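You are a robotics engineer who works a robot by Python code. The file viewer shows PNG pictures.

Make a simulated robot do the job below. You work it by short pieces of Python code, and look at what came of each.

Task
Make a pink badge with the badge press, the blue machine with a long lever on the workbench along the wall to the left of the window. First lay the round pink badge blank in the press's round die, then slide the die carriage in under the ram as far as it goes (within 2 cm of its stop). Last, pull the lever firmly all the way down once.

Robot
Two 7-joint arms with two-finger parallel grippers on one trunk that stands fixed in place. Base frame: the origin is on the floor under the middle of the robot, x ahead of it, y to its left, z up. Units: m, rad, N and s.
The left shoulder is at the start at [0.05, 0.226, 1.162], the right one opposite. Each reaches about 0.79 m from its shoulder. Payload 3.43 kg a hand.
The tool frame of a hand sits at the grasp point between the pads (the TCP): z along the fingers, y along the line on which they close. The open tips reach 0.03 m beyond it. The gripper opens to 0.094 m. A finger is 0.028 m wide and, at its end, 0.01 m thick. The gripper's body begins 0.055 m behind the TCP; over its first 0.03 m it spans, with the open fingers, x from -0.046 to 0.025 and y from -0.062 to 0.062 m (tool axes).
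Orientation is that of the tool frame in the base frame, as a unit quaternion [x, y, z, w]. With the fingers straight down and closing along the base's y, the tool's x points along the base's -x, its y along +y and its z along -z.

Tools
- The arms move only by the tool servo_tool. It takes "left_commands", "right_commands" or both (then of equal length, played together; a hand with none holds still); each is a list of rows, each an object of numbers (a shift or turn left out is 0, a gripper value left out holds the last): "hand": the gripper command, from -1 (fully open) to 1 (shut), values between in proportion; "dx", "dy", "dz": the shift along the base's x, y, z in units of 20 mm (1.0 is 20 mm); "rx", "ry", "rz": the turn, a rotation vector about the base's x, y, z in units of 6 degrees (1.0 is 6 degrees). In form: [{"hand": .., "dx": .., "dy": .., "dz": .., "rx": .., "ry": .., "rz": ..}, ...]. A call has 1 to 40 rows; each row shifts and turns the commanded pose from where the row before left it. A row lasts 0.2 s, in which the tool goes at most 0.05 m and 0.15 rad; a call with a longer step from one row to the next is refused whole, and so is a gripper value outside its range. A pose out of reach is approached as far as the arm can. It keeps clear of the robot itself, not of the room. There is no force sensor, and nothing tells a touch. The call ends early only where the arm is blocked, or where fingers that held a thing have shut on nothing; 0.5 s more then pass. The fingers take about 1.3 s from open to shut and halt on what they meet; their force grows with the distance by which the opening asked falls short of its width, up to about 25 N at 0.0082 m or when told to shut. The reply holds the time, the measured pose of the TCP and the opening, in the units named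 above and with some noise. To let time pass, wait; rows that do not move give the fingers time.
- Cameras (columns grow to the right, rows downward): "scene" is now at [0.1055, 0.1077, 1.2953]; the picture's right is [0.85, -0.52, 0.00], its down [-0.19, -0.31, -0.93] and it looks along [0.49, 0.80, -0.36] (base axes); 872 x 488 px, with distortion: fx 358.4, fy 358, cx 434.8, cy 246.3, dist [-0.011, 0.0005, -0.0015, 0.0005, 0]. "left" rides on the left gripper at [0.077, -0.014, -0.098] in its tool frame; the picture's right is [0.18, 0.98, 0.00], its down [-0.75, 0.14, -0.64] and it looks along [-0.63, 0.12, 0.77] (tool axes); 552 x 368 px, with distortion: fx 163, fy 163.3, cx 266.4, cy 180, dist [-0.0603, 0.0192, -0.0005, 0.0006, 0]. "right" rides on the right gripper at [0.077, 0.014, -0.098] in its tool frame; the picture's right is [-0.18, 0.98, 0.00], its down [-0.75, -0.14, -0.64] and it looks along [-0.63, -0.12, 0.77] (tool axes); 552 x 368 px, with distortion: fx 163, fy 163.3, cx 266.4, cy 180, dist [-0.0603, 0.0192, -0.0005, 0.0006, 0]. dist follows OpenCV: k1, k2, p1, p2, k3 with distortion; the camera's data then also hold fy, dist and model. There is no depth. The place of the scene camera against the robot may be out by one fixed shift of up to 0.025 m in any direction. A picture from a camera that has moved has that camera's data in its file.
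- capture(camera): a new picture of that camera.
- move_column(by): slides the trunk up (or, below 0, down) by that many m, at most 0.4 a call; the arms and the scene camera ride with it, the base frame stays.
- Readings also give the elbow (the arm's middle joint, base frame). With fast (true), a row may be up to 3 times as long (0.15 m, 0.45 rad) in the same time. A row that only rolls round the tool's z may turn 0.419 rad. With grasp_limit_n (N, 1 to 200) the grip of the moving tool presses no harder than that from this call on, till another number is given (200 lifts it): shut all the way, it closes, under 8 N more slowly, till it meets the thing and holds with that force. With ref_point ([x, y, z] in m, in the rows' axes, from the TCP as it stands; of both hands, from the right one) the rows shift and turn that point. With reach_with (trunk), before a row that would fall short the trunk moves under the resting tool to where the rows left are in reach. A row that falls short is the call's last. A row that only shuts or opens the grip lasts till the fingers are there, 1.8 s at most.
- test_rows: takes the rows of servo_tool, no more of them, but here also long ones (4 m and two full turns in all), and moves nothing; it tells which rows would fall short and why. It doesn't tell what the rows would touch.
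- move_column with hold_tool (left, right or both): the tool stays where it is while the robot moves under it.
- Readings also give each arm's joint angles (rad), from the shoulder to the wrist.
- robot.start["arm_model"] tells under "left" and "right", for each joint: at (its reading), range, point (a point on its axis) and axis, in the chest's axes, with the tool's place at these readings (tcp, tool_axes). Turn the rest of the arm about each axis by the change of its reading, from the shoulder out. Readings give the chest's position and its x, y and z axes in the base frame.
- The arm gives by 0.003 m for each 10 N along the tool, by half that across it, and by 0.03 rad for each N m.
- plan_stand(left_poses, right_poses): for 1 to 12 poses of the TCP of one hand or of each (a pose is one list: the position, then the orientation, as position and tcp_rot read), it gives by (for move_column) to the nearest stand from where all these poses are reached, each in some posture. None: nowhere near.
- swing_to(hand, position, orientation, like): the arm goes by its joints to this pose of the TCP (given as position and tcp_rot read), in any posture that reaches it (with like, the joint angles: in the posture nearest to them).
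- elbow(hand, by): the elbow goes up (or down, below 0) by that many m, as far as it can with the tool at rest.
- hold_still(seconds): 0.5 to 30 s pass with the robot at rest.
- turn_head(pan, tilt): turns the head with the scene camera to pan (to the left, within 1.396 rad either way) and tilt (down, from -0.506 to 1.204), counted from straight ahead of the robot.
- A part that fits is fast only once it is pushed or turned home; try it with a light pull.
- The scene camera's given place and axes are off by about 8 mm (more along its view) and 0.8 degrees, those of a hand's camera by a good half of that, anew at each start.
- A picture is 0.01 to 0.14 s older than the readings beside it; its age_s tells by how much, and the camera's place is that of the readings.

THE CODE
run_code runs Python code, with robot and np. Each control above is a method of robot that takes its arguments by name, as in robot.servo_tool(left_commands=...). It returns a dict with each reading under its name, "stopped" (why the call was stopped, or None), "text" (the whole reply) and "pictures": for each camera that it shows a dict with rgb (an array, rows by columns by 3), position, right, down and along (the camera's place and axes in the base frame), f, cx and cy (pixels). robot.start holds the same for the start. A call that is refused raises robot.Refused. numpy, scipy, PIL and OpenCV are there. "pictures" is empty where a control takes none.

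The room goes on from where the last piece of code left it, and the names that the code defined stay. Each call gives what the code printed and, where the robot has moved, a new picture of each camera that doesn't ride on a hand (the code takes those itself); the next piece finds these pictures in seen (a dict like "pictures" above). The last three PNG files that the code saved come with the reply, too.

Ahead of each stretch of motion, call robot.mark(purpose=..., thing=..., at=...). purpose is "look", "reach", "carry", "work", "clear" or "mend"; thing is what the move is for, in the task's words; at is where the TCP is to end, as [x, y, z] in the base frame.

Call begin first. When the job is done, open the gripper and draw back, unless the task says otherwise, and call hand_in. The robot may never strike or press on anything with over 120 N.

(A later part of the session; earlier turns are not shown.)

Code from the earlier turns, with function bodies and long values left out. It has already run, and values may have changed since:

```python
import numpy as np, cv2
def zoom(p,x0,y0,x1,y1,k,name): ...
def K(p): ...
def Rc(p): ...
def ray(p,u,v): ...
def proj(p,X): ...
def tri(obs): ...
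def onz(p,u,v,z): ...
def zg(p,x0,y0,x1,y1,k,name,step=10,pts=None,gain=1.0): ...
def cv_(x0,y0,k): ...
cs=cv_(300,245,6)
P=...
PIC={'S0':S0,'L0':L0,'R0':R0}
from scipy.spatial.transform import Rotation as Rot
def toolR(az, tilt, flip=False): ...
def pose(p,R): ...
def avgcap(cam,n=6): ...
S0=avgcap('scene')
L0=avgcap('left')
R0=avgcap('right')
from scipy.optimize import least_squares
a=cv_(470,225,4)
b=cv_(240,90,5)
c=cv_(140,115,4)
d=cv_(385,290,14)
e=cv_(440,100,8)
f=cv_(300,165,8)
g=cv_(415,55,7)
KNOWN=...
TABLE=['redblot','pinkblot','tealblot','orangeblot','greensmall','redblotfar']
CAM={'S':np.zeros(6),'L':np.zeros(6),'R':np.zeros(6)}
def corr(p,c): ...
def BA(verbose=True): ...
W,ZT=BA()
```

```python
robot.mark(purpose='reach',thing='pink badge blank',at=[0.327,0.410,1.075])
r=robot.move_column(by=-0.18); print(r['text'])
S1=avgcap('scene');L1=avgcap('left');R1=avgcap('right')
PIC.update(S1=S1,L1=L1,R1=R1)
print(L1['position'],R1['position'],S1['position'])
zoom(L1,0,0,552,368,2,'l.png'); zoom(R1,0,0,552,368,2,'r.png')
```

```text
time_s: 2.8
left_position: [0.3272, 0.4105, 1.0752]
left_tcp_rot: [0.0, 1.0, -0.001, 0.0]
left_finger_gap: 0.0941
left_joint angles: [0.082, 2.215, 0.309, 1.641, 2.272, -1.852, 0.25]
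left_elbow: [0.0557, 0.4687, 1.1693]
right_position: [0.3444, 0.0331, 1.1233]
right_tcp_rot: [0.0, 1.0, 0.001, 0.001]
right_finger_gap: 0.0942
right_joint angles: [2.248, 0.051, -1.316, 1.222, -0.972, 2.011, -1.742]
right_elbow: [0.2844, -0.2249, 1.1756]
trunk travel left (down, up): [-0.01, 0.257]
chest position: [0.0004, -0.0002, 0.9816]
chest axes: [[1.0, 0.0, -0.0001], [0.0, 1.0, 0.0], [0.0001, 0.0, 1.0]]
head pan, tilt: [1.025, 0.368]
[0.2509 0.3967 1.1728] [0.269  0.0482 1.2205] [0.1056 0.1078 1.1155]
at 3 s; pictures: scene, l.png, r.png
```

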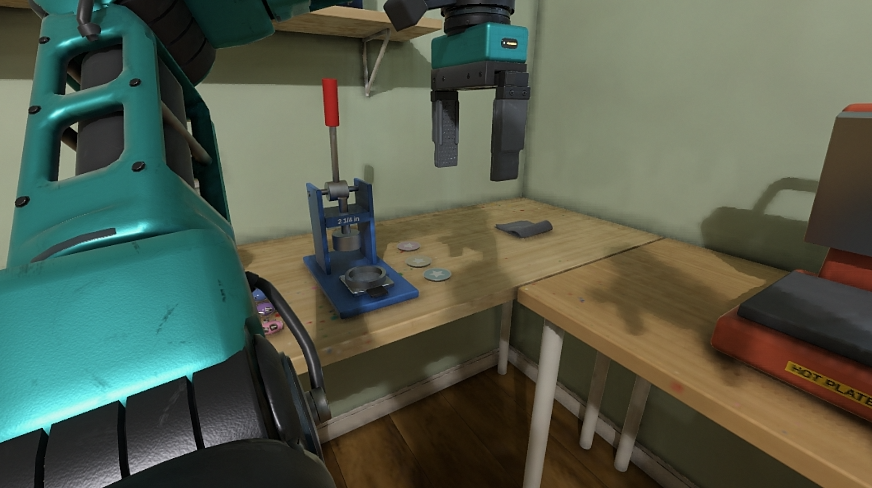

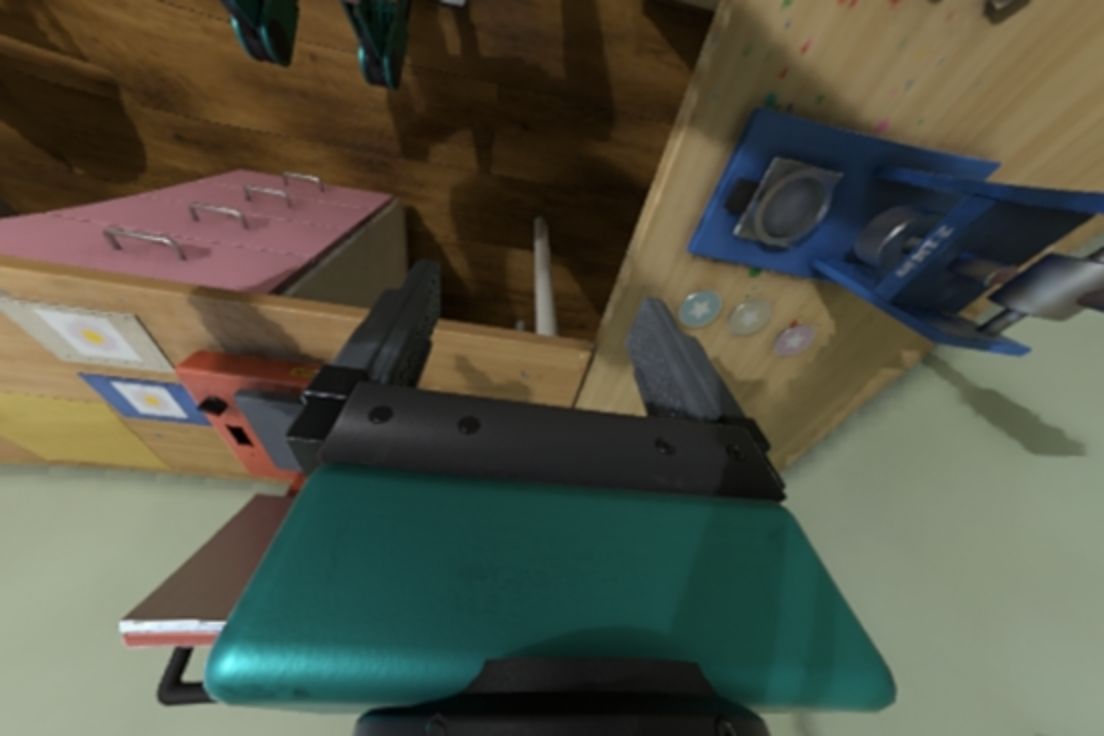

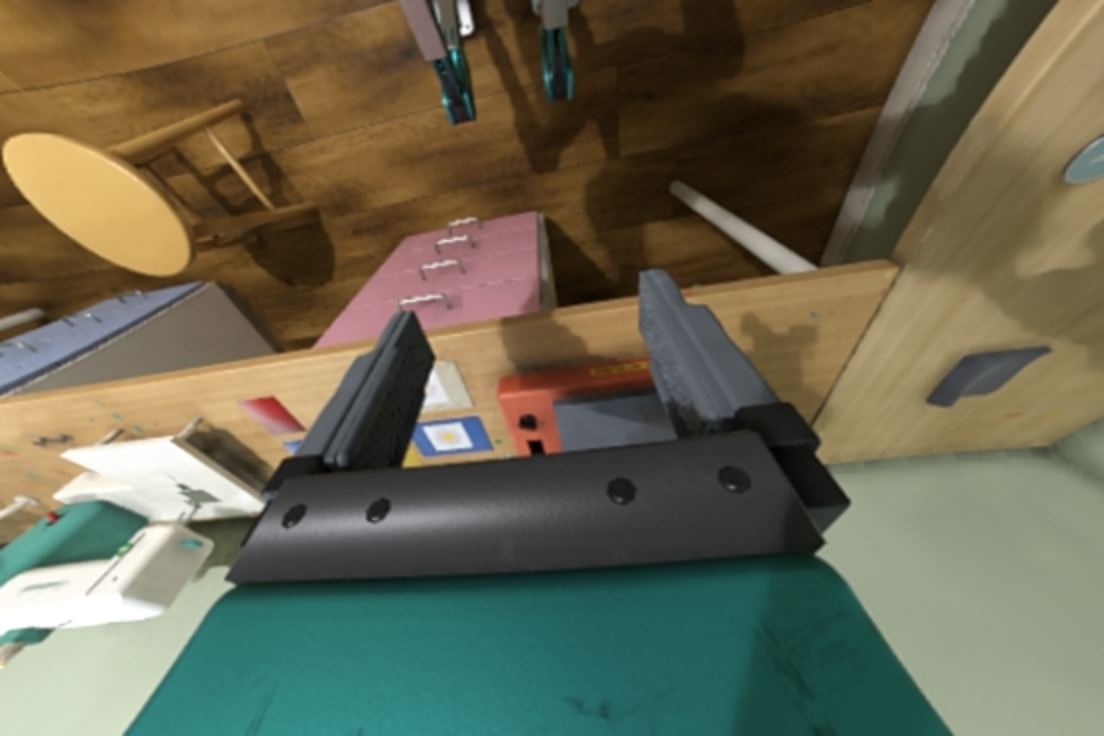

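```python
def C(n): return corr(PIC[n],CAM[n[0]])
allW=np.array(list(W.values()))
zg(S1,295,170,465,330,7,'a.png',gain=1.5)
zg(L1,330,15,552,195,6,'b.png',gain=1.5)
zg(S1,305,70,365,140,8,'c.png',gain=1.3)
for k in W: print(k,((proj(C('S1'),W[k])[0]-[295,170]+.5)*7).round(0),((proj(C('L1'),W[k])[0]-[330,15]+.5)*6).round(0))
```

```text
pink [796. 529.] [406. 929.]
yellow [865. 633.] [271. 860.]
blue [994. 724.] [123. 834.]
redblot [753. 577.] [405. 877.]
pinkblot [138. 828.] [665. 286.]
tealblot [ 274. 1038.] [332. 204.]
orangeblot [ 194. 1063.] [370. 125.]
greensmall [181. 963.] [479. 199.]
baseFL [ 324. 1006.] [298. 228.]
baseFR [864. 848.] [ 89. 660.]
baseBL [ 58. 625.] [1018.  394.]
carFL [406. 862.] [351. 377.]
carFR [694. 788.] [222. 609.]
carBL [316. 753.] [540. 428.]
die [492. 725.] [399. 530.]
plateLtopback [ 95. 102.] [1951.  544.]
plateRtopback [426.  62.] [1099.  959.]
hub [299. 148.] [1184.  763.]
axleL [101. 176.] [1653.  494.]
blueblot2 [2008.  913.] [-407. 1033.]
redblotfar [1592.  289.] [ 115. 1397.]
clothL [1394.  397.] [ 142. 1253.]
clothF [1589.  474.] [  -8. 1239.]
t2corner [1563.  826.] [-206.  965.]
roomcorner [1595.  174.] [ 172. 1481.]
griptop [ 242. -632.] [28227.  6145.]
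gripbot [ 262. -301.] [3378. 1179.]
at 3 s; pictures: a.png, b.png, c.png
```

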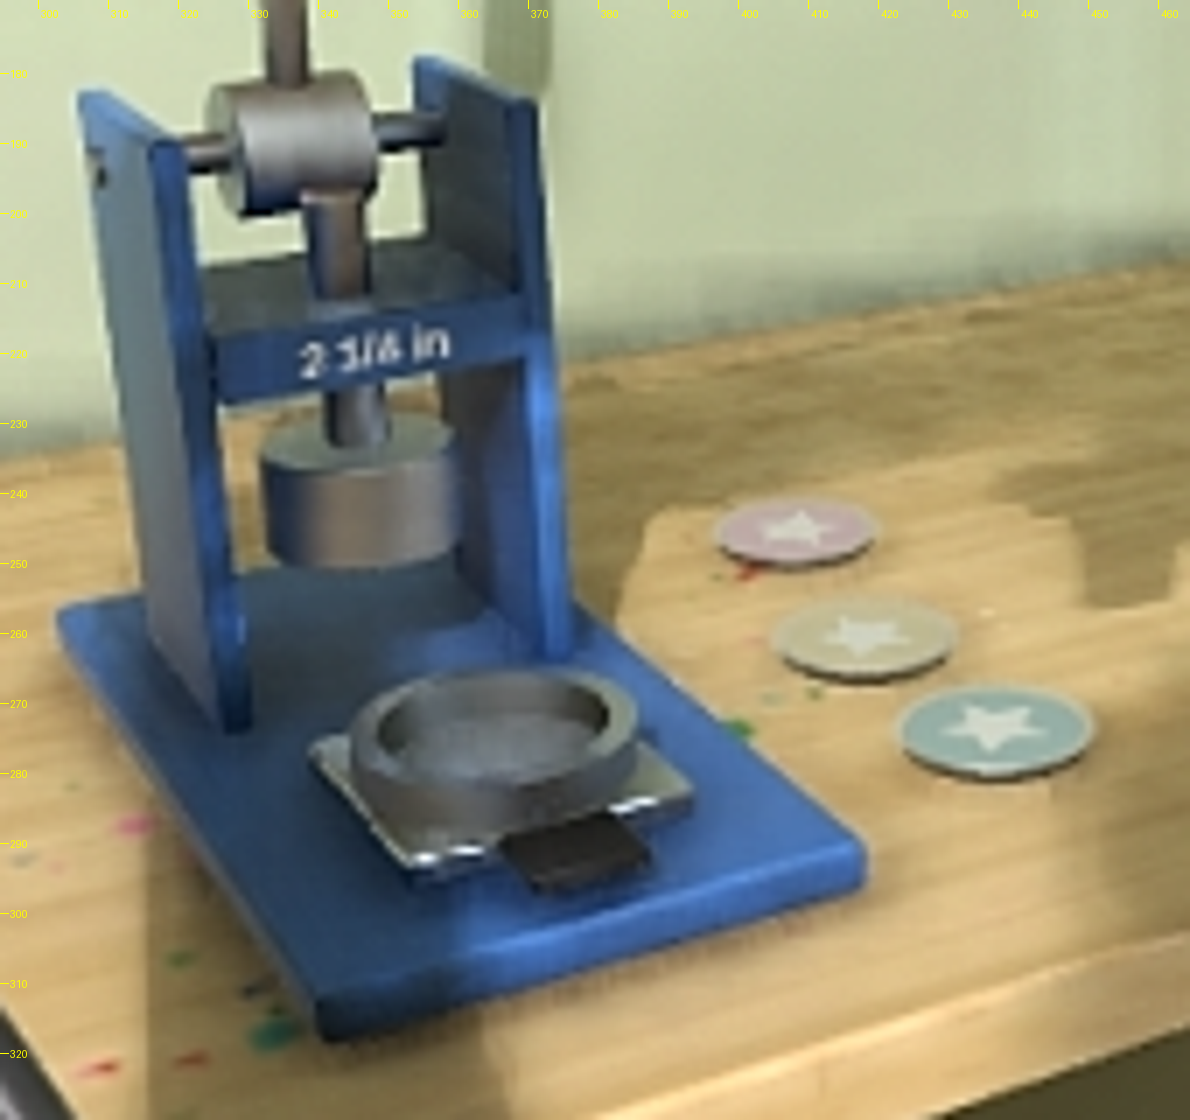

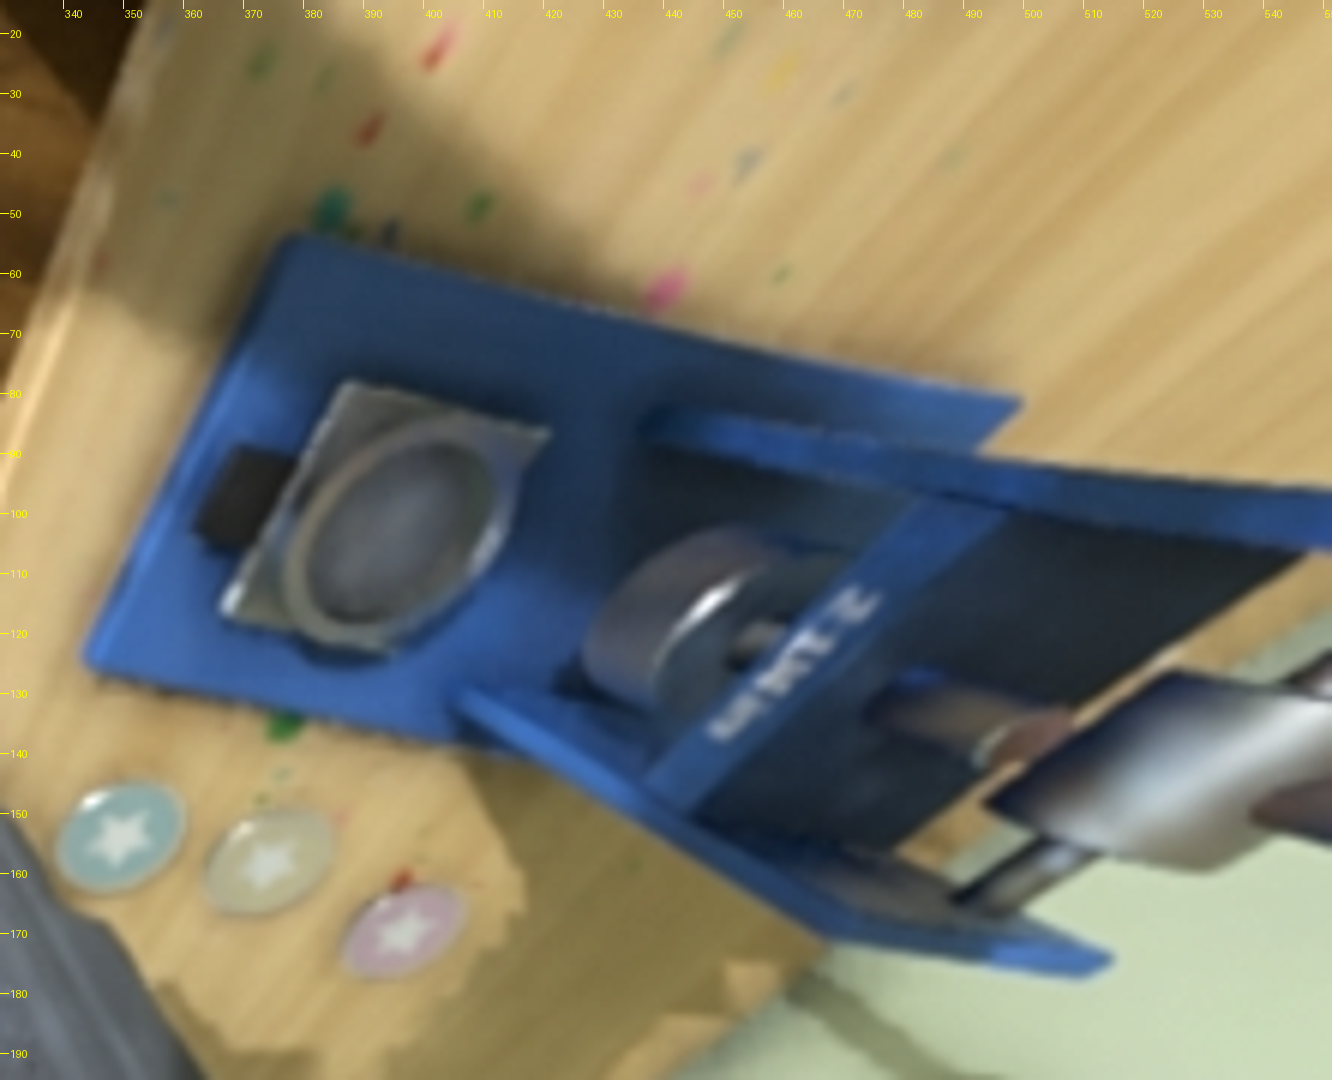

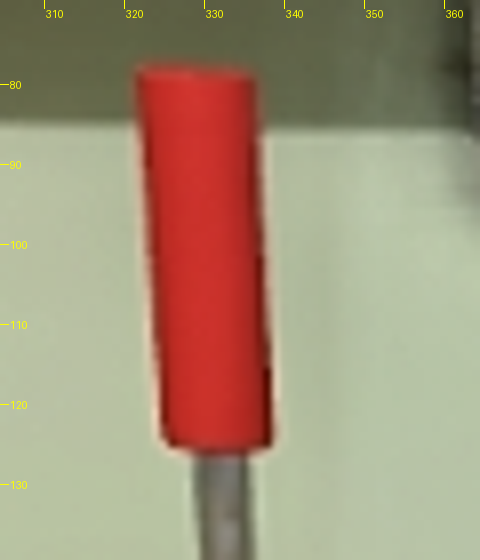

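```python
a=cv_(295,170,7);b=cv_(330,15,6);c=cv_(305,70,8)
add={'pink':((796,529),(404,931)),'yellow':((865,634),(268,862)),'blue':((994,726),(120,837)),'redblot':((747,574),(402,882)),
'pinkblot':((134,825),(666,291)),'tealblot':((272,1035),(332,208)),'orangeblot':((191,1059),(370,130)),'greensmall':((179,959),(480,206)),
'baseFL':((320,1003),(296,233)),'baseFR':((865,843),(85,662)),'baseBL':((56,614),(1024,398)),'carFL':((407,863),(346,381)),'carFR':((694,790),(219,613)),'carBL':((309,746),(550,430)),
'die':((493,725),(397,533)),'plateRtopback':((425,60),(1101,965))}
for k,(s,l) in add.items(): P[k]+=[('S1',*a(*s)),('L1',*b(*l))]
P['plateLtopback'].append(('S1',*a(92,94)));P['hub'].append(('S1',*a(293,143)));P['axleL'].append(('S1',*a(96,166)))
P['griptop'].append(('S1',*c(195,71)));P['gripbot'].append(('S1',*c(218,444)))
P['tabFL']=[('S1',*a(538,875)),('L1',*b(238,448)),('S0',*cs(468,793))]
P['tabFR']=[('S1',*a(651,848)),('L1',*b(197,528)),('S0',*cs(553,760))]
P['plateRtopfront']=[('S1',*a(523,102)),('L1',*b(1005,953)),('S0',*cs(455,135))]
P['barRtop']=[('S1',*a(523,293)),('L1',*b(688,812)),('S0',*cs(452,272))]
P['barLtop']=[('S1',*a(211,338)),('L1',*b(1008,515)),('S0',*cs(212,339))]
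W,ZT=BA()
AM=robot.start['arm_model']['left']
def fk(q,chest):
    T=np.eye(4); pts=[]
    for i in range(7):
        ax=np.array(AM['axis'][i]);p=np.array(AM['point'][i]); pts.append(T[:3,:3]@p+T[:3,3]+chest)
        R=Rot.from_rotvec(ax/np.linalg.norm(ax)*(q[i]-AM['at'][i])).as_matrix(); M=np.eye(4);M[:3,:3]=R;M[:3,3]=p-R@p; T=T@M
    return T[:3,:3]@np.array(AM['tcp'])+T[:3,3]+chest, T[:3,:3]@np.array(AM['tool_axes']).T, np.array(pts)
print(fk(r['left_joint angles'],np.array(r['chest position'])))
```

```text
cost 138.0902870823339 141 table 0.7788700393137945 0.0016193278398377803
S [-0.0066  0.0123 -0.0206 -0.0032 -0.0032  0.0002] [0.0021 0.0019 0.0034 0.0033 0.0042 0.0023]
L [-0.0012  0.0034 -0.0074 -0.0068 -0.0023  0.0055] [0.0024 0.0022 0.0025 0.002  0.0035 0.004 ]
R [ 0.0051 -0.0013  0.0026  0.0001 -0.0027 -0.0068] [0.0034 0.0029 0.003  0.0036 0.0036 0.0043]
pink [0.4658 0.8466 0.7872] [0.0035 0.0048 0.0028] [('S0', 0.1, 0.1), ('L0', 0.0, 0.2), ('R0', -0.2, -0.3), ('S1', 0.0, -0.1), ('L1', 0.3, 0.1)]
yellow [0.4404 0.7486 0.7884] [0.0032 0.0042 0.0025] [('S0', 0.1, 0.1), ('L0', 0.1, 0.1), ('R0', -0.4, -0.2), ('S1', -0.0, -0.2), ('L1', 0.3, 0.1)]
blue [0.441  0.6694 0.7877] [0.003  0.0039 0.0023] [('S0', -0.1, 0.2), ('L0', -0.1, 0.1), ('R0', -0.2, 0.1), ('S1', -0.0, -0.3), ('L1', 0.3, -0.1)]
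redblot [0.4413 0.8327 0.7789] [0.0033 0.0043 0.0016] [('S0', 0.2, 0.2), ('L0', 0.2, 0.4), ('R0', 0.0, -0.2), ('S1', 0.8, 0.2), ('L1', 0.4, -0.4)]
pinkblot [0.209  0.7543 0.7789] [0.0029 0.0038 0.0016] [('S0', -0.0, 0.1), ('L0', 0.1, 0.2), ('S1', 0.5, 0.0), ('L1', 0.1, -0.4)]
tealblot [0.21   0.6265 0.7789] [0.0026 0.0033 0.0016] [('S0', -0.1, -0.0), ('L0', -0.1, 0.2), ('S1', 0.1, 0.1), ('L1', 0.0, -0.1)]
orangeblot [0.1905 0.6259 0.7789] [0.0026 0.0033 0.0016] [('S0', 0.1, -0.1), ('L0', 0.2, 0.1), ('S1', 0.3, 0.1), ('L1', 0.1, -0.2)]
greensmall [0.2002 0.6739 0.7789] [0.0027 0.0035 0.0016] [('S0', -0.0, -0.2), ('L0', 0.0, 0.3), ('S1', 0.3, 0.1), ('L1', 0.0, -0.4)]
baseFL [0.219  0.6112 0.7932] [0.0026 0.0035 0.002 ] [('S0', 0.3, 0.1), ('L0', 0.3, -0.1), ('S1', 0.4, 0.0), ('L1', 0.3, -0.2)]
baseFR [0.3638 0.608  0.797 ] [0.0027 0.0036 0.0021] [('S0', -0.1, 0.3), ('L0', -0.7, -0.1), ('R0', 0.6, 0.3), ('S1', 0.0, 0.1), ('L1', 0.2, 0.2)]
baseBL [0.2183 0.8904 0.7913] [0.0032 0.0046 0.0027] [('S0', -0.0, -0.5), ('L0', -0.1, 0.1), ('S1', 0.3, 0.4), ('L1', 0.1, -0.3)]
carFL [0.2528 0.6461 0.8052] [0.0026 0.0036 0.002 ] [('S0', 0.1, 0.4), ('L0', -0.3, 0.2), ('S1', -0.0, -0.1), ('L1', 0.4, -0.0)]
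carFR [0.3324 0.646  0.8053] [0.0027 0.0036 0.002 ] [('S0', -0.2, 0.3), ('L0', -0.2, -0.1), ('R0', -0.0, 0.3), ('S1', -0.0, -0.3), ('L1', 0.3, -0.1)]
carBL [0.2524 0.7243 0.8052] [0.0028 0.0039 0.0022] [('S0', -0.9, -0.4), ('L0', 0.2, 0.1), ('S1', 0.3, 0.0), ('L1', -0.6, -0.2)]
die [0.2914 0.6851 0.8185] [0.0028 0.0038 0.0021] [('S0', -0.3, 0.3), ('L0', -0.5, 0.4), ('S1', -0.2, -0.2), ('L1', 0.1, 0.1)]
plateLtopback [0.2414 0.8447 0.9677] [0.0031 0.004  0.0021] [('S0', -0.3, -0.2), ('L0', -0.1, -0.0), ('S1', 0.1, 0.1)]
plateRtopback [0.3416 0.8446 0.9682] [0.0032 0.0042 0.0022] [('S0', -0.2, 0.1), ('L0', -0.2, 0.3), ('S1', -0.0, -0.1), ('L1', 0.0, -0.1)]
hub [0.2919 0.8194 0.9524] [0.0031 0.0041 0.0021] [('S0', -0.1, 0.0), ('L0', 0.2, -0.2), ('S1', 0.4, 0.0)]
axleL [0.2354 0.8201 0.9518] [0.003  0.004  0.0021] [('S0', 0.1, -0.2), ('L0', 0.2, -0.3), ('S1', 0.4, 0.2)]
blueblot2 [0.6154 0.445  0.7817] [0.0043 0.0041 0.004 ] [('S0', -0.2, 0.1), ('R0', 0.1, 0.2), ('L0', -0.3, 0.2)]
redblotfar [0.9599 0.9559 0.7789] [0.0064 0.007  0.0016] [('S0', 0.4, 0.6), ('R0', 0.7, 0.2)]
clothL [0.7526 0.8579 0.7858] [0.0093 0.0122 0.0077] [('S0', 0.1, 0.1), ('R0', 0.1, 0.0)]
clothF [0.7519 0.7424 0.7871] [0.0092 0.0104 0.0075] [('S0', 0.1, 0.1), ('R0', 0.1, 0.0)]
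t2corner [0.5494 0.5413 0.782 ] [0.0042 0.0046 0.0042] [('S0', 0.0, 0.4), ('R0', 0.5, -0.5), ('L0', -0.3, 1.8)]
roomcorner [1.0557 1.0559 0.8056] [0.0199 0.0224 0.0119] [('S0', -0.5, -0.9), ('R0', -0.8, -0.2)]
griptop [0.291  0.7964 1.16  ] [0.003  0.0035 0.002 ] [('S0', -0.4, -0.0), ('L0', -0.2, 0.2), ('S1', -0.3, -0.1)]
gripbot [0.292  0.8099 1.0795] [0.003  0.0036 0.002 ] [('S0', -0.4, -0.3), ('L0', -0.3, 0.1), ('S1', -0.1, 0.1)]
tabFL [0.2781 0.62   0.8064] [0.0027 0.0037 0.0022] [('S1', 0.2, 0.1), ('L1', 0.3, -0.3), ('S0', 0.3, -0.1)]
tabFR [0.3068 0.6188 0.8071] [0.0027 0.0038 0.0023] [('S1', -0.6, -0.2), ('L1', -0.4, 0.5), ('S0', -0.0, 0.2)]
plateRtopfront [0.3502 0.795  0.9631] [0.0033 0.0079 0.0026] [('S1', -1.7, -0.2), ('L1', -18.9, 0.1), ('S0', -2.3, -3.8)]
barRtop [0.3364 0.7593 0.9149] [0.0031 0.0046 0.0024] [('S1', -0.0, -0.1), ('L1', -0.0, 0.1), ('S0', -0.1, 0.2)]
barLtop [0.2487 0.7623 0.9127] [0.0029 0.0045 0.0024] [('S1', 0.8, 0.7), ('L1', 0.3, -0.3), ('S0', 0.4, -0.3)]
(array([0.32802652, 0.4102495 , 1.07376423]), array([[-0.99999979,  0.00064827, -0.00020888],
       [ 0.00064848,  1.00000044, -0.00041672],
       [ 0.00020837, -0.00041684, -1.00000062]]), array([[0.0504    , 0.161     , 0.9816    ],
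       [0.0504    , 0.2254    , 0.9816    ],
       [0.04594729, 0.29829506, 1.03614442],
       [0.05405444, 0.46472417, 1.16977602],
       [0.14191975, 0.45800466, 1.20835174],
       [0.32798525, 0.41030075, 1.26376435],
       [0.32796825, 0.41034383, 1.20876437]]))
at 3 s; pictures: none, as the robot has not moved
```

```python
del P['plateRtopfront']
from scipy.spatial.transform import Slerp
LAST=r
def cur(r=None):
    r=r or LAST; return np.array(r['left_position']),Rot.from_quat(r['left_tcp_rot']).as_matrix()
def rows_from(poses,p0,R0,hands=None):
    rows=[]
    for i,(p,R) in enumerate(poses):
        d=(p-p0)/0.02; w=np.degrees(Rot.from_matrix(R@R0.T).as_rotvec())/6
        row=dict(dx=float(d[0]),dy=float(d[1]),dz=float(d[2]),rx=float(w[0]),ry=float(w[1]),rz=float(w[2]))
        if hands is not None and hands[i] is not None: row['hand']=float(hands[i])
        rows.append(row);p0,R0=p,R
    return rows
def ease(n):
    t=np.arange(1,n+1)/n; return 0.35*t+0.65*(3*t**2-2*t**3)
def seg(p0,R0,p1,R1,n,via=None):
    sl=Slerp([0,1],Rot.from_matrix([R0,R1])); out=[]
    for s in np.clip(ease(n),0,1):
        if via is None: p=p0+(p1-p0)*s
        else:
            c=[p0]+[np.array(v) for v in via]+[p1]
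            while len(c)>1: c=[(1-s)*x+s*y for x,y in zip(c[:-1],c[1:])]
            p=c[0]
        out.append((p,sl(s).as_matrix()))
    return out
def gap2hand(g): return 1-2*g/0.094
CORNER=np.array([-0.011,0,0.03])
p0,R0_=cur()
for az,t in ((70,48),(70,50),(70,52),(70,55),(66,50),(66,52),(75,55)):
    Rg=toolR(az,t,True); pg=np.array([0.466,0.847,0.781])-Rg@CORNER
    pm=np.array([0.40,0.64,0.93]); pp=pg+np.array([-0.005,-0.012,0.035])
    ps=seg(p0,R0_,pm,Rg,22)+seg(pm,Rg,pp,Rg,8)+seg(pp,Rg,pg,Rg,3)
    print(az,t,pg.round(4),robot.test_rows(left_commands=rows_from(ps,p0,R0_))['text'])
```

```text
70 48 [0.4609 0.833  0.8092] left hand would fall short: row 31, 32, 33 (row 31: joint 1 at its end (1 is at the shoulder); short by 0.009 m and 0.0 rad; another posture of the arm reaches the last pose; with reach_with the robot looks for a place from which the rows are in reach)
70 50 [0.4606 0.832  0.8087] left hand would fall short: row 32, 33 (row 32: joint 1 at its end (1 is at the shoulder); short by 0.015 m and 0.0 rad; another posture of the arm reaches the last pose; with reach_with the robot looks for a place from which the rows are in reach)
70 52 [0.4602 0.8311 0.8081] left hand would fall short: row 32, 33 (row 32: joint 1 at its end (1 is at the shoulder); short by 0.012 m and 0.0 rad; another posture of the arm reaches the last pose; with reach_with the robot looks for a place from which the rows are in reach)
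70 55 [0.4598 0.8298 0.8072] left hand would fall short: row 32, 33 (row 32: joint 1 at its end (1 is at the shoulder); short by 0.005 m and 0.0 rad; another posture of the arm reaches the last pose; with reach_with the robot looks for a place from which the rows are in reach)
66 50 [0.4595 0.8325 0.8087] every row is in reach
66 52 [0.4591 0.8316 0.8081] every row is in reach
75 55 [0.4613 0.8294 0.8072] left hand would fall short: row 32, 33 (row 32: joint 1 at its end (1 is at the shoulder); short by 0.015 m and 0.0 rad; another posture of the arm reaches the last pose; with reach_with the robot looks for a place from which the rows are in reach)
at 3 s; pictures: scene
```

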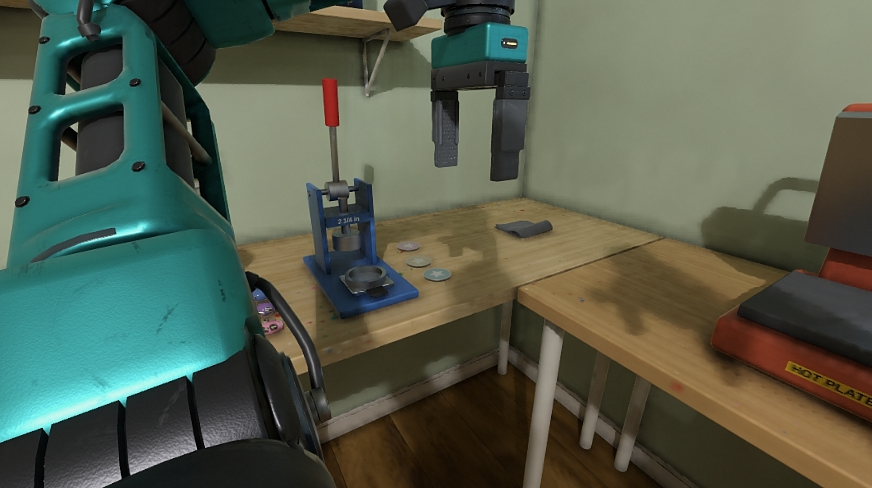

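```python
rng=np.array(AM['range']); chest=np.array([0,0,0.9816])
def ik(p,R,q0,chest=chest,wreg=1e-4):
    def f(q):
        P_,R_,_=fk(q,chest); return np.concatenate([P_-p,0.3*Rot.from_matrix(R_@R.T).as_rotvec(),wreg*(q-q0)])
    s=least_squares(f,np.clip(q0,rng[:,0]+.021,rng[:,1]-.021),bounds=(rng[:,0]+.02,rng[:,1]-.02)); return s.x,np.linalg.norm(s.fun[:6])
q=np.array(LAST['left_joint angles'])
Rg=toolR(66,52,True); pg=np.array([0.466,0.847,0.781])-Rg@CORNER; pp=pg+np.array([-0.005,-0.012,0.035])
for i,(p,R) in enumerate(seg(p0,R0_,pm,Rg,8)+seg(pm,Rg,pp,Rg,4)+seg(pp,Rg,pg,Rg,1)):
    q,e=ik(p,R,q); print(i,q.round(2),round(e,4),fk(q,chest)[2][3].round(3))
a=cv_(295,170,7);b=cv_(330,15,6)
print('upright R front bottom',onz(C('S1'),*a(574,655),0.796),onz(C('S0'),*cs(490,531),0.796),onz(C('L1'),*b(450,714),0.796))
print('upright L front bottom',onz(C('S1'),*a(222,735),0.796),onz(C('S1'),*a(252,729),0.796))
def box(lo,hi,n=12):
    pts=[]
    for ax in range(3):
        o=[i for i in range(3) if i!=ax]
        for u in (lo[o[0]],hi[o[0]]):
            for v in (lo[o[1]],hi[o[1]]):
                for t in np.linspace(lo[ax],hi[ax],n):
                    x=np.zeros(3);x[ax]=t;x[o[0]]=u;x[o[1]]=v;pts.append(x)
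    return np.array(pts)
B=np.vstack([box([-0.046,-0.062,-0.085],[0.025,0.062,-0.055]),box([-0.011,0.047,0.0],[0.011,0.057,0.03],5),box([-0.011,-0.057,0.0],[0.011,-0.047,0.03],5)])
zg(S1,370,0,570,195,5,'a.png',gain=1.6,pts=proj(C('S1'),p0+B@R0_.T))
zg(L1,140,115,400,260,5,'b.png',gain=1.8,pts=proj(C('L1'),p0+B[144:]@R0_.T))
for az,t in ((66,50),(66,52),(66,55),(68,52),(68,55),(68,57),(70,57),(70,60)):
    Rg=toolR(az,t,True); pg=np.array([0.466,0.847,0.781])-Rg@CORNER
    pp=pg+np.array([-0.005,-0.012,0.035])
    ps=seg(p0,R0_,pm,Rg,18)+seg(pm,Rg,pp,Rg,8)+seg(pp,Rg,pg,Rg,4)+[(pg+k*np.array([0.001,0.0015,-0.001]),Rg) for k in range(1,11)]
    print(az,t,pg.round(4),robot.test_rows(left_commands=rows_from(ps,p0,R0_))['text'][:140])
```

```text
0 [ 0.04  2.22  0.3   1.62  2.2  -1.87  0.08] 0.0 [0.061 0.464 1.171]
1 [-0.02  2.21  0.29  1.62  2.07 -1.87 -0.17] 0.0 [0.072 0.466 1.168]
2 [-0.06  2.2   0.26  1.64  1.89 -1.83 -0.48] 0.0 [0.081 0.469 1.162]
3 [-0.07  2.17  0.19  1.69  1.68 -1.73 -0.78] 0.0 [0.082 0.475 1.153]
4 [-0.04  2.12  0.07  1.75  1.46 -1.59 -1.06] 0.0 [0.077 0.484 1.14 ]
5 [ 0.02  2.08 -0.08  1.78  1.27 -1.42 -1.3 ] 0.0 [0.067 0.492 1.128]
6 [ 0.08  2.05 -0.23  1.79  1.13 -1.24 -1.48] 0.0 [0.058 0.497 1.12 ]
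7 [ 0.1   2.08 -0.34  1.79  1.07 -1.08 -1.56] 0.0 [0.055 0.494 1.125]
8 [ 0.01  2.02 -0.31  1.65  1.05 -1.02 -1.62] 0.0 [0.067 0.502 1.108]
9 [-0.24  1.95 -0.15  1.39  1.08 -0.87 -1.73] 0.0 [0.096 0.509 1.084]
10 [-0.68  1.99  0.06  1.04  1.29 -0.65 -1.88] 0.0 [0.143 0.503 1.066]
11 [-1.03  2.02  0.27  0.74  1.58 -0.55 -2.13] 0.0 [0.178 0.496 1.036]
12 [-1.13  2.12  0.    0.69  1.92 -0.38 -2.14] 0.0113 [0.203 0.484 1.031]
upright R front bottom [0.34664775 0.76439663 0.796     ] [0.34632129 0.76387082 0.796     ] [0.35408282 0.77522257 0.796     ]
upright L front bottom [0.2374842  0.76394978 0.796     ] [0.24606097 0.76344312 0.796     ]
66 50 [0.4595 0.8325 0.8087] left hand would fall short: row 36, 37, 38, 39, 40 (row 36: the arm is stretched; short by 0.004 m and 0.0 rad; no clear posture reaches the
66 52 [0.4591 0.8316 0.8081] left hand would fall short: row 38, 39, 40 (row 38: the arm is stretched; short by 0.004 m and 0.0 rad; no clear posture reaches the last po
66 55 [0.4586 0.8303 0.8072] every row is in reach
68 52 [0.4597 0.8314 0.8081] left hand would fall short: row 37, 38, 39, 40 (row 37: the arm is stretched; short by 0.004 m and 0.0 rad; no clear posture reaches the las
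68 55 [0.4592 0.8301 0.8072] left hand would fall short: row 29, 30, 31, 32, 33, 34, 35, 36, 37, 38, 39, 40 (row 29: joint 1 at its end (1 is at the shoulder); short by 
68 57 [0.4588 0.8292 0.8066] left hand would fall short: row 29, 30, 31, 32, 33, 34, 35, 36, 37, 38, 39, 40 (row 29: joint 1 at its end (1 is at the shoulder); short by 
70 57 [0.4594 0.829  0.8066] left hand would fall short: row 29, 30, 31, 32, 33, 34, 35, 36, 37, 38, 39, 40 (row 29: joint 1 at its end (1 is at the shoulder); short by 
70 60 [0.459  0.8278 0.8055] left hand would fall short: row 29, 30, 31, 32, 33, 34, 35, 36, 37, 38, 39, 40 (row 29: joint 1 at its end (1 is at the shoulder); short by
at 3 s; pictures: scene, a.png, b.png
```

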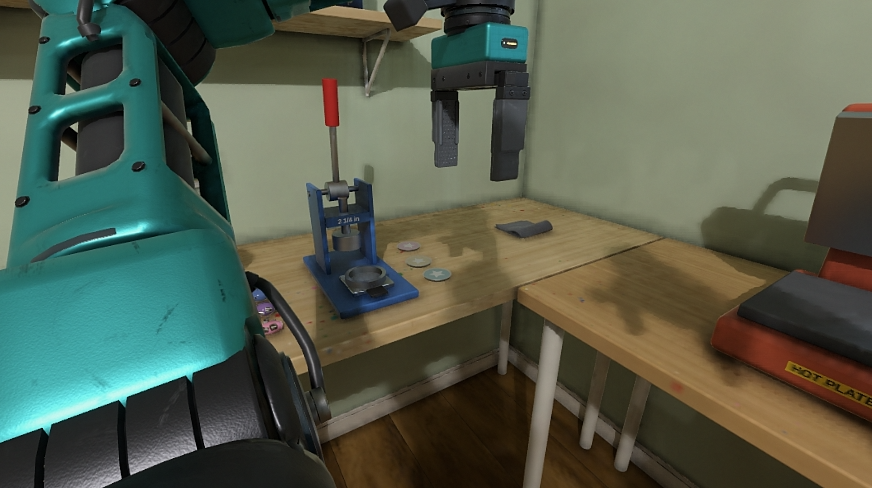

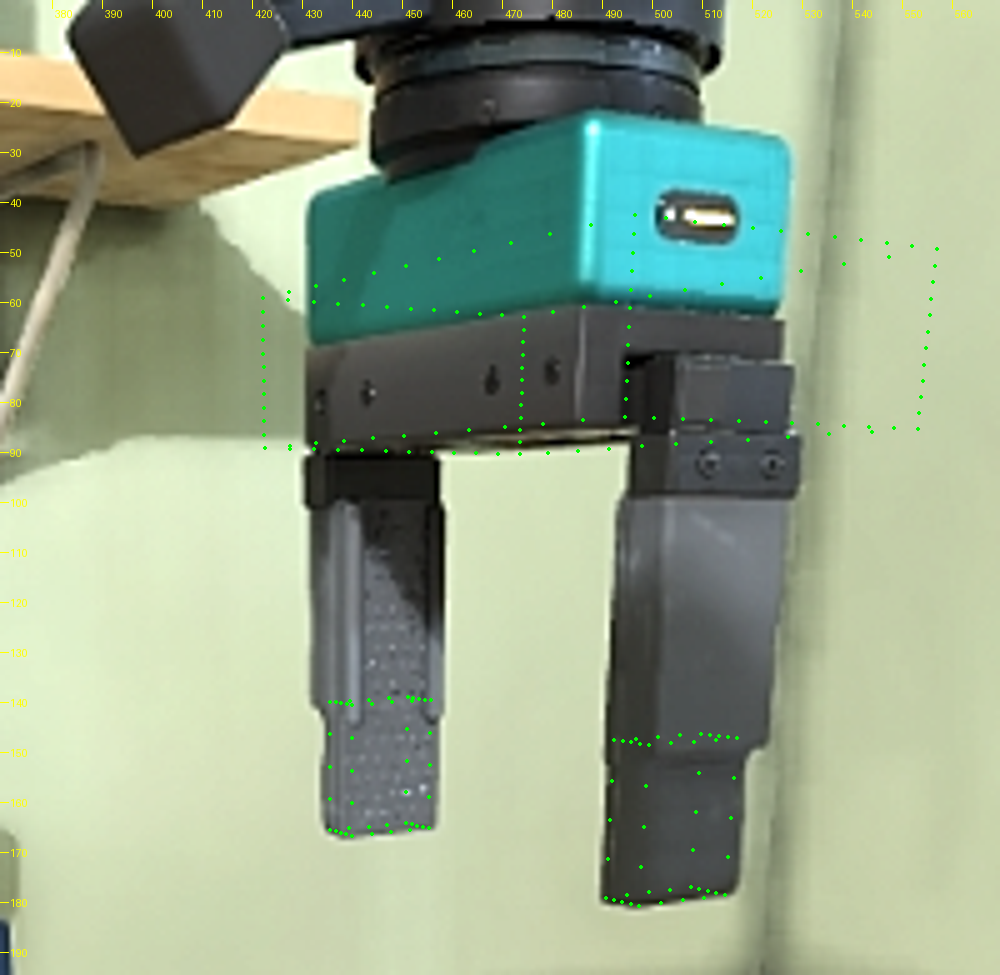

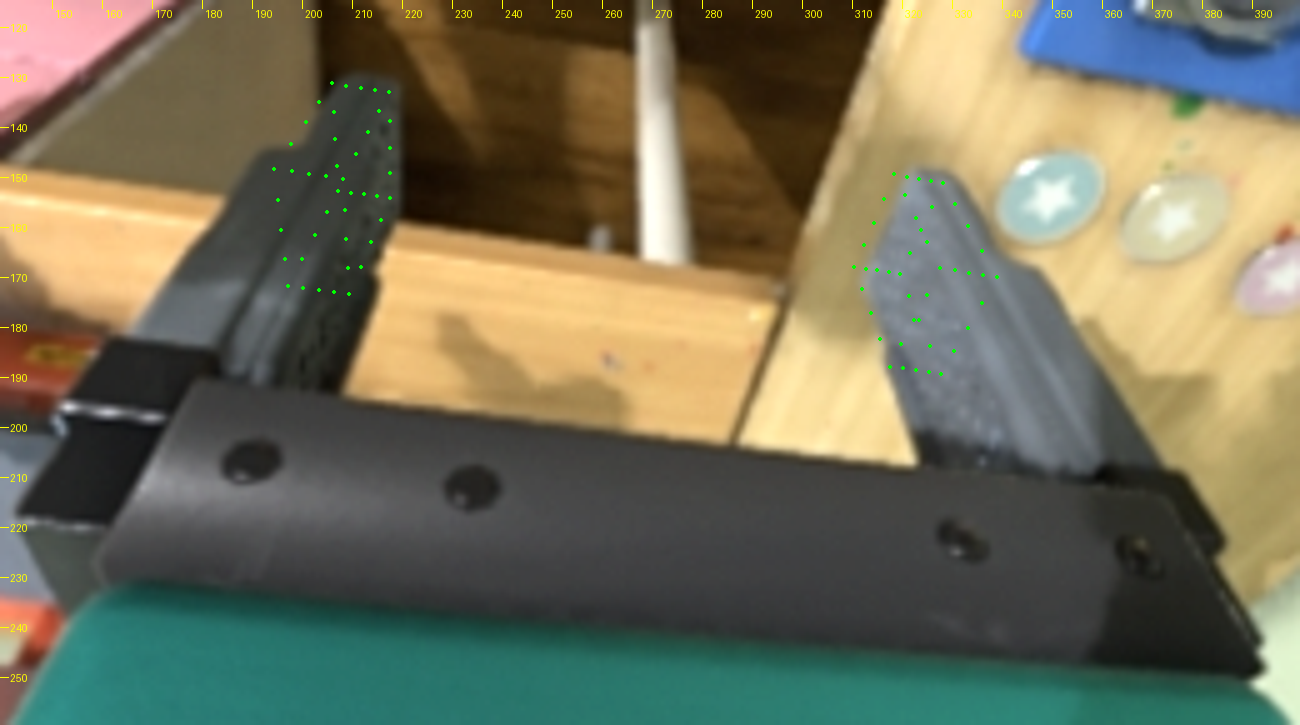

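```python
CORNER=np.array([-0.012,0,0.03])
qs=np.array(LAST['left_joint angles'])
for az in (60,62,64,66):
  for t in (48,50,52,55):
    Rg=toolR(az,t,True); pg=np.array([0.466,0.847,0.780])-Rg@CORNER
    qa,e=ik(pg,Rg,np.array([-1.0,2.1,0.2,0.75,1.7,-0.5,-2.1]))
    qb,e2=ik(pg,Rg,np.array([1.0,1.0,-0.5,0.6,0.7,-0.8,-1.5]))
    print(az,t,qa.round(2),round(e,4),'|',qb.round(2),round(e2,4))
Rg=toolR(66,52,True)
q=np.array([ 0.1,2.08,-0.34,1.79,1.07,-1.08,-1.56])
for q2 in np.arange(2.1,0.5,-0.15):
    def f(q):
        P_,R_,_=fk(q,chest); return np.concatenate([P_-pm,0.3*Rot.from_matrix(R_@Rg.T).as_rotvec(),[0.05*(q[1]-q2)]])
    s=least_squares(f,q); q=s.x; print(q.round(2),np.linalg.norm(s.fun).round(4),fk(q,chest)[2][3].round(3))
```

```text
60 48 [-1.13  2.1   0.    0.64  2.33 -0.39 -2.63] 0.0138 | [ 1.18  1.09 -0.65  0.38  0.73 -0.8  -2.8 ] 0.0
60 50 [-1.13  2.1   0.    0.66  2.24 -0.35 -2.54] 0.0107 | [ 1.09  1.13 -0.67  0.49  0.74 -0.78 -2.7 ] 0.0
60 52 [-1.13  2.1   0.    0.68  2.13 -0.31 -2.43] 0.0079 | [ 1.02  1.17 -0.69  0.57  0.74 -0.76 -2.62] 0.0
60 55 [-1.13  2.09  0.    0.71  1.89 -0.26 -2.2 ] 0.0045 | [ 0.95  1.21 -0.71  0.66  0.72 -0.71 -2.5 ] 0.0
62 48 [-1.13  2.11  0.    0.64  2.26 -0.4  -2.53] 0.0147 | [ 1.2   1.08 -0.67  0.37  0.69 -0.8  -2.74] 0.0
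62 50 [-1.13  2.11  0.    0.66  2.17 -0.36 -2.44] 0.0117 | [ 1.11  1.12 -0.68  0.48  0.7  -0.79 -2.65] 0.0
62 52 [-1.13  2.11  0.    0.68  2.05 -0.33 -2.32] 0.009 | [ 1.04  1.16 -0.7   0.56  0.7  -0.77 -2.57] 0.0
62 55 [-1.13  2.1   0.    0.72  1.81 -0.28 -2.09] 0.0057 | [ 0.97  1.2  -0.72  0.65  0.67 -0.73 -2.45] 0.0
64 48 [-1.13  2.12  0.    0.65  2.2  -0.42 -2.44] 0.0159 | [ 1.22  1.06 -0.69  0.34  0.65 -0.81 -2.7 ] 0.0
64 50 [-1.13  2.12  0.    0.67  2.1  -0.38 -2.34] 0.013 | [ 1.13  1.11 -0.7   0.46  0.66 -0.8  -2.6 ] 0.0
64 52 [-1.13  2.11  0.    0.69  1.98 -0.35 -2.23] 0.0103 | [ 1.06  1.14 -0.71  0.54  0.66 -0.79 -2.52] 0.0
64 55 [-1.13  2.11  0.    0.72  1.75 -0.31 -2.  ] 0.0071 | [ 0.99  1.18 -0.73  0.64  0.63 -0.76 -2.4 ] 0.0
66 48 [-1.13  2.13  0.    0.65  2.14 -0.44 -2.36] 0.0173 | [ 1.25  1.04 -0.7   0.3   0.61 -0.81 -2.66] 0.0
66 50 [-1.13  2.13  0.    0.67  2.04 -0.4  -2.26] 0.0144 | [ 1.15  1.09 -0.71  0.44  0.62 -0.81 -2.56] 0.0
66 52 [-1.13  2.12  0.    0.69  1.92 -0.38 -2.14] 0.0119 | [ 1.09  1.13 -0.73  0.53  0.62 -0.8  -2.48] 0.0
66 55 [-1.13  2.12  0.    0.73  1.71 -0.35 -1.93] 0.0088 | [ 1.01  1.17 -0.74  0.62  0.59 -0.78 -2.36] 0.0
[ 0.08  2.1  -0.34  1.79  1.08 -1.07 -1.55] 0.0 [0.057 0.491 1.13 ]
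[ 0.2   1.95 -0.31  1.79  0.99 -1.21 -1.64] 0.0 [0.048 0.51  1.09 ]
[ 0.37  1.8  -0.34  1.79  0.9  -1.34 -1.74] 0.0 [0.045 0.523 1.047]
[ 0.98  1.65 -0.81  1.79  0.78 -1.47 -1.86] 0.0 [0.05  0.53  0.998]
[ 1.79  1.62 -1.57  1.78  0.74 -1.51 -1.9 ] 0.0062 [0.054 0.53  0.983]
[ 1.79  1.62 -1.57  1.78  0.74 -1.52 -1.9 ] 0.0136 [0.056 0.53  0.983]
[ 1.8   1.61 -1.57  1.77  0.74 -1.52 -1.9 ] 0.0209 [0.058 0.53  0.983]
[ 1.8   1.61 -1.57  1.77  0.74 -1.52 -1.9 ] 0.0283 [0.059 0.53  0.984]
[ 1.8   1.6  -1.57  1.76  0.74 -1.52 -1.9 ] 0.0357 [0.061 0.53  0.984]
[ 1.8   1.59 -1.57  1.76  0.74 -1.53 -1.9 ] 0.043 [0.062 0.53  0.984]
[ 1.8   1.59 -1.57  1.75  0.74 -1.53 -1.9 ] 0.0504 [0.064 0.53  0.985]
at 3 s; pictures: none, as the robot has not moved
```

```python
Rg=toolR(66,52,True)
pm=np.array([0.385,0.665,0.915])
print('bench edge',onz(C('S1'),400,327,0.779),onz(C('S1'),330,349,0.779))
q=np.array([0.3,1.2,-0.4,1.79,0.55,-1.65,-2.15]);QB={}
for q2 in (1.5,1.4,1.3,1.2,1.1,1.0,0.9):
    def f(q):
        P_,R_,_=fk(q,chest); return np.concatenate([P_-pm,0.3*Rot.from_matrix(R_@Rg.T).as_rotvec(),[0.05*(q[1]-q2)]])
    s=least_squares(f,q); q=s.x; QB[q2]=q; print(q.round(2),np.linalg.norm(s.fun).round(4),fk(q,chest)[2][3].round(3))
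for s in np.linspace(0,1,11):
    p,R,pts=fk(qs+(QB[1.3]-qs)*s,chest); print(round(s,1),p.round(3),R[:,2].round(2),pts[3].round(3),pts[5].round(3))
```

```text
bench edge [0.29407658 0.54231853 0.779     ] [0.1805906  0.54440934 0.779     ]
[-1.39  1.45  1.57  1.76  0.74 -1.42 -1.93] 0.0023 [0.035 0.53  0.979]
[-0.52  1.4   0.82  1.76  0.64 -1.51 -2.03] 0.0 [0.043 0.527 0.942]
[-0.14  1.3   0.56  1.76  0.54 -1.58 -2.14] 0.0 [0.057 0.521 0.909]
[ 0.04  1.2   0.49  1.76  0.44 -1.63 -2.25] 0.0 [0.072 0.512 0.881]
[ 0.17  1.1   0.47  1.76  0.34 -1.68 -2.36] 0.0 [0.089 0.5   0.857]
[ 0.27  1.    0.48  1.76  0.23 -1.71 -2.47] 0.0 [0.109 0.486 0.835]
[ 0.36  0.9   0.5   1.76  0.12 -1.73 -2.58] 0.0 [0.13  0.469 0.818]
0.0 [0.328 0.41  1.074] [-0. -0. -1.] [0.054 0.465 1.17 ] [0.328 0.411 1.264]
0.1 [0.343 0.439 1.055] [ 0.06  0.07 -1.  ] [0.059 0.481 1.147] [0.332 0.426 1.244]
0.2 [0.358 0.468 1.036] [ 0.12  0.14 -0.98] [0.063 0.495 1.124] [0.336 0.441 1.223]
0.3 [0.372 0.495 1.019] [ 0.18  0.21 -0.96] [0.067 0.506 1.099] [0.338 0.456 1.202]
0.4 [0.383 0.522 1.002] [ 0.23  0.28 -0.93] [0.069 0.516 1.072] [0.34  0.469 1.179]
0.5 [0.392 0.548 0.986] [ 0.27  0.35 -0.9 ] [0.07  0.523 1.046] [0.34  0.481 1.156]
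0.6 [0.398 0.574 0.971] [ 0.31  0.42 -0.85] [0.07  0.527 1.018] [0.339 0.493 1.132]
0.7 [0.401 0.598 0.956] [ 0.34  0.5  -0.8 ] [0.068 0.529 0.991] [0.337 0.503 1.108]
0.8 [0.4   0.622 0.942] [ 0.35  0.57 -0.74] [0.066 0.529 0.963] [0.334 0.513 1.083]
0.9 [0.395 0.644 0.928] [ 0.34  0.65 -0.68] [0.062 0.526 0.936] [0.33  0.521 1.058]
1.0 [0.385 0.665 0.915] [ 0.32  0.72 -0.62] [0.057 0.521 0.909] [0.324 0.528 1.032]
at 3 s; pictures: none, as the robot has not moved
```

```python
robot.mark(purpose='reach',thing='pink badge blank',at=[float(v) for v in pm])
ps=pose(pm,Rg)
r=robot.swing_to(hand='left',position=ps[:3],orientation=ps[3:],like=[float(v) for v in QB[1.3]]); LAST=r; print(r['text'])
S2=avgcap('scene');L2=avgcap('left'); PIC.update(S2=S2,L2=L2)
RD={'L2':r}
zoom(L2,0,0,552,368,3,'l.png')
for k in W: print(k,((proj(C('L2'),W[k])[0]+.5)*3).round(0))
```

```text
time_s: 6.0
left_position: [0.3857, 0.6646, 0.9148]
left_tcp_rot: [0.753, 0.491, 0.368, -0.239]
left_finger_gap: 0.0941
left_joint angles: [-0.136, 1.292, 0.557, 1.763, 0.529, -1.578, -2.143]
left_elbow: [0.06, 0.5219, 0.9072]
right_position: [0.3446, 0.0329, 1.1228]
right_tcp_rot: [0.0, 1.0, 0.001, 0.001]
right_finger_gap: 0.0942
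right_joint angles: [2.246, 0.052, -1.316, 1.223, -0.972, 2.009, -1.742]
right_elbow: [0.2844, -0.2249, 1.1756]
trunk travel left (down, up): [-0.01, 0.257]
chest position: [0.0005, -0.0002, 0.9819]
chest axes: [[1.0, 0.0, -0.0001], [0.0, 1.0, 0.0], [0.0001, 0.0, 1.0]]
head pan, tilt: [1.025, 0.368]
pink [810. 260.]
yellow [821. 408.]
blue [865. 538.]
redblot [778. 294.]
pinkblot [395. 507.]
tealblot [445. 756.]
orangeblot [402. 771.]
greensmall [404. 665.]
baseFL [455. 791.]
baseFR [765. 697.]
baseBL [359. 263.]
carFL [503. 694.]
carFR [678. 640.]
carBL [467. 528.]
die [560. 582.]
plateLtopback [-1219. -1142.]
plateRtopback [ 366. -369.]
hub [ 187. -121.]
axleL [-429. -288.]
blueblot2 [1251.  819.]
redblotfar [1289.   83.]
clothL [1157.  197.]
clothF [1224.  328.]
t2corner [1103.  698.]
roomcorner [1370.  -67.]
griptop [1218. 1259.]
gripbot [153276. 221792.]
tabFL [573. 735.]
tabFR [638. 717.]
plateRtopfront [507. -77.]
barRtop [555. 254.]
barLtop [213. 306.]
at 6 s; pictures: scene, l.png
```

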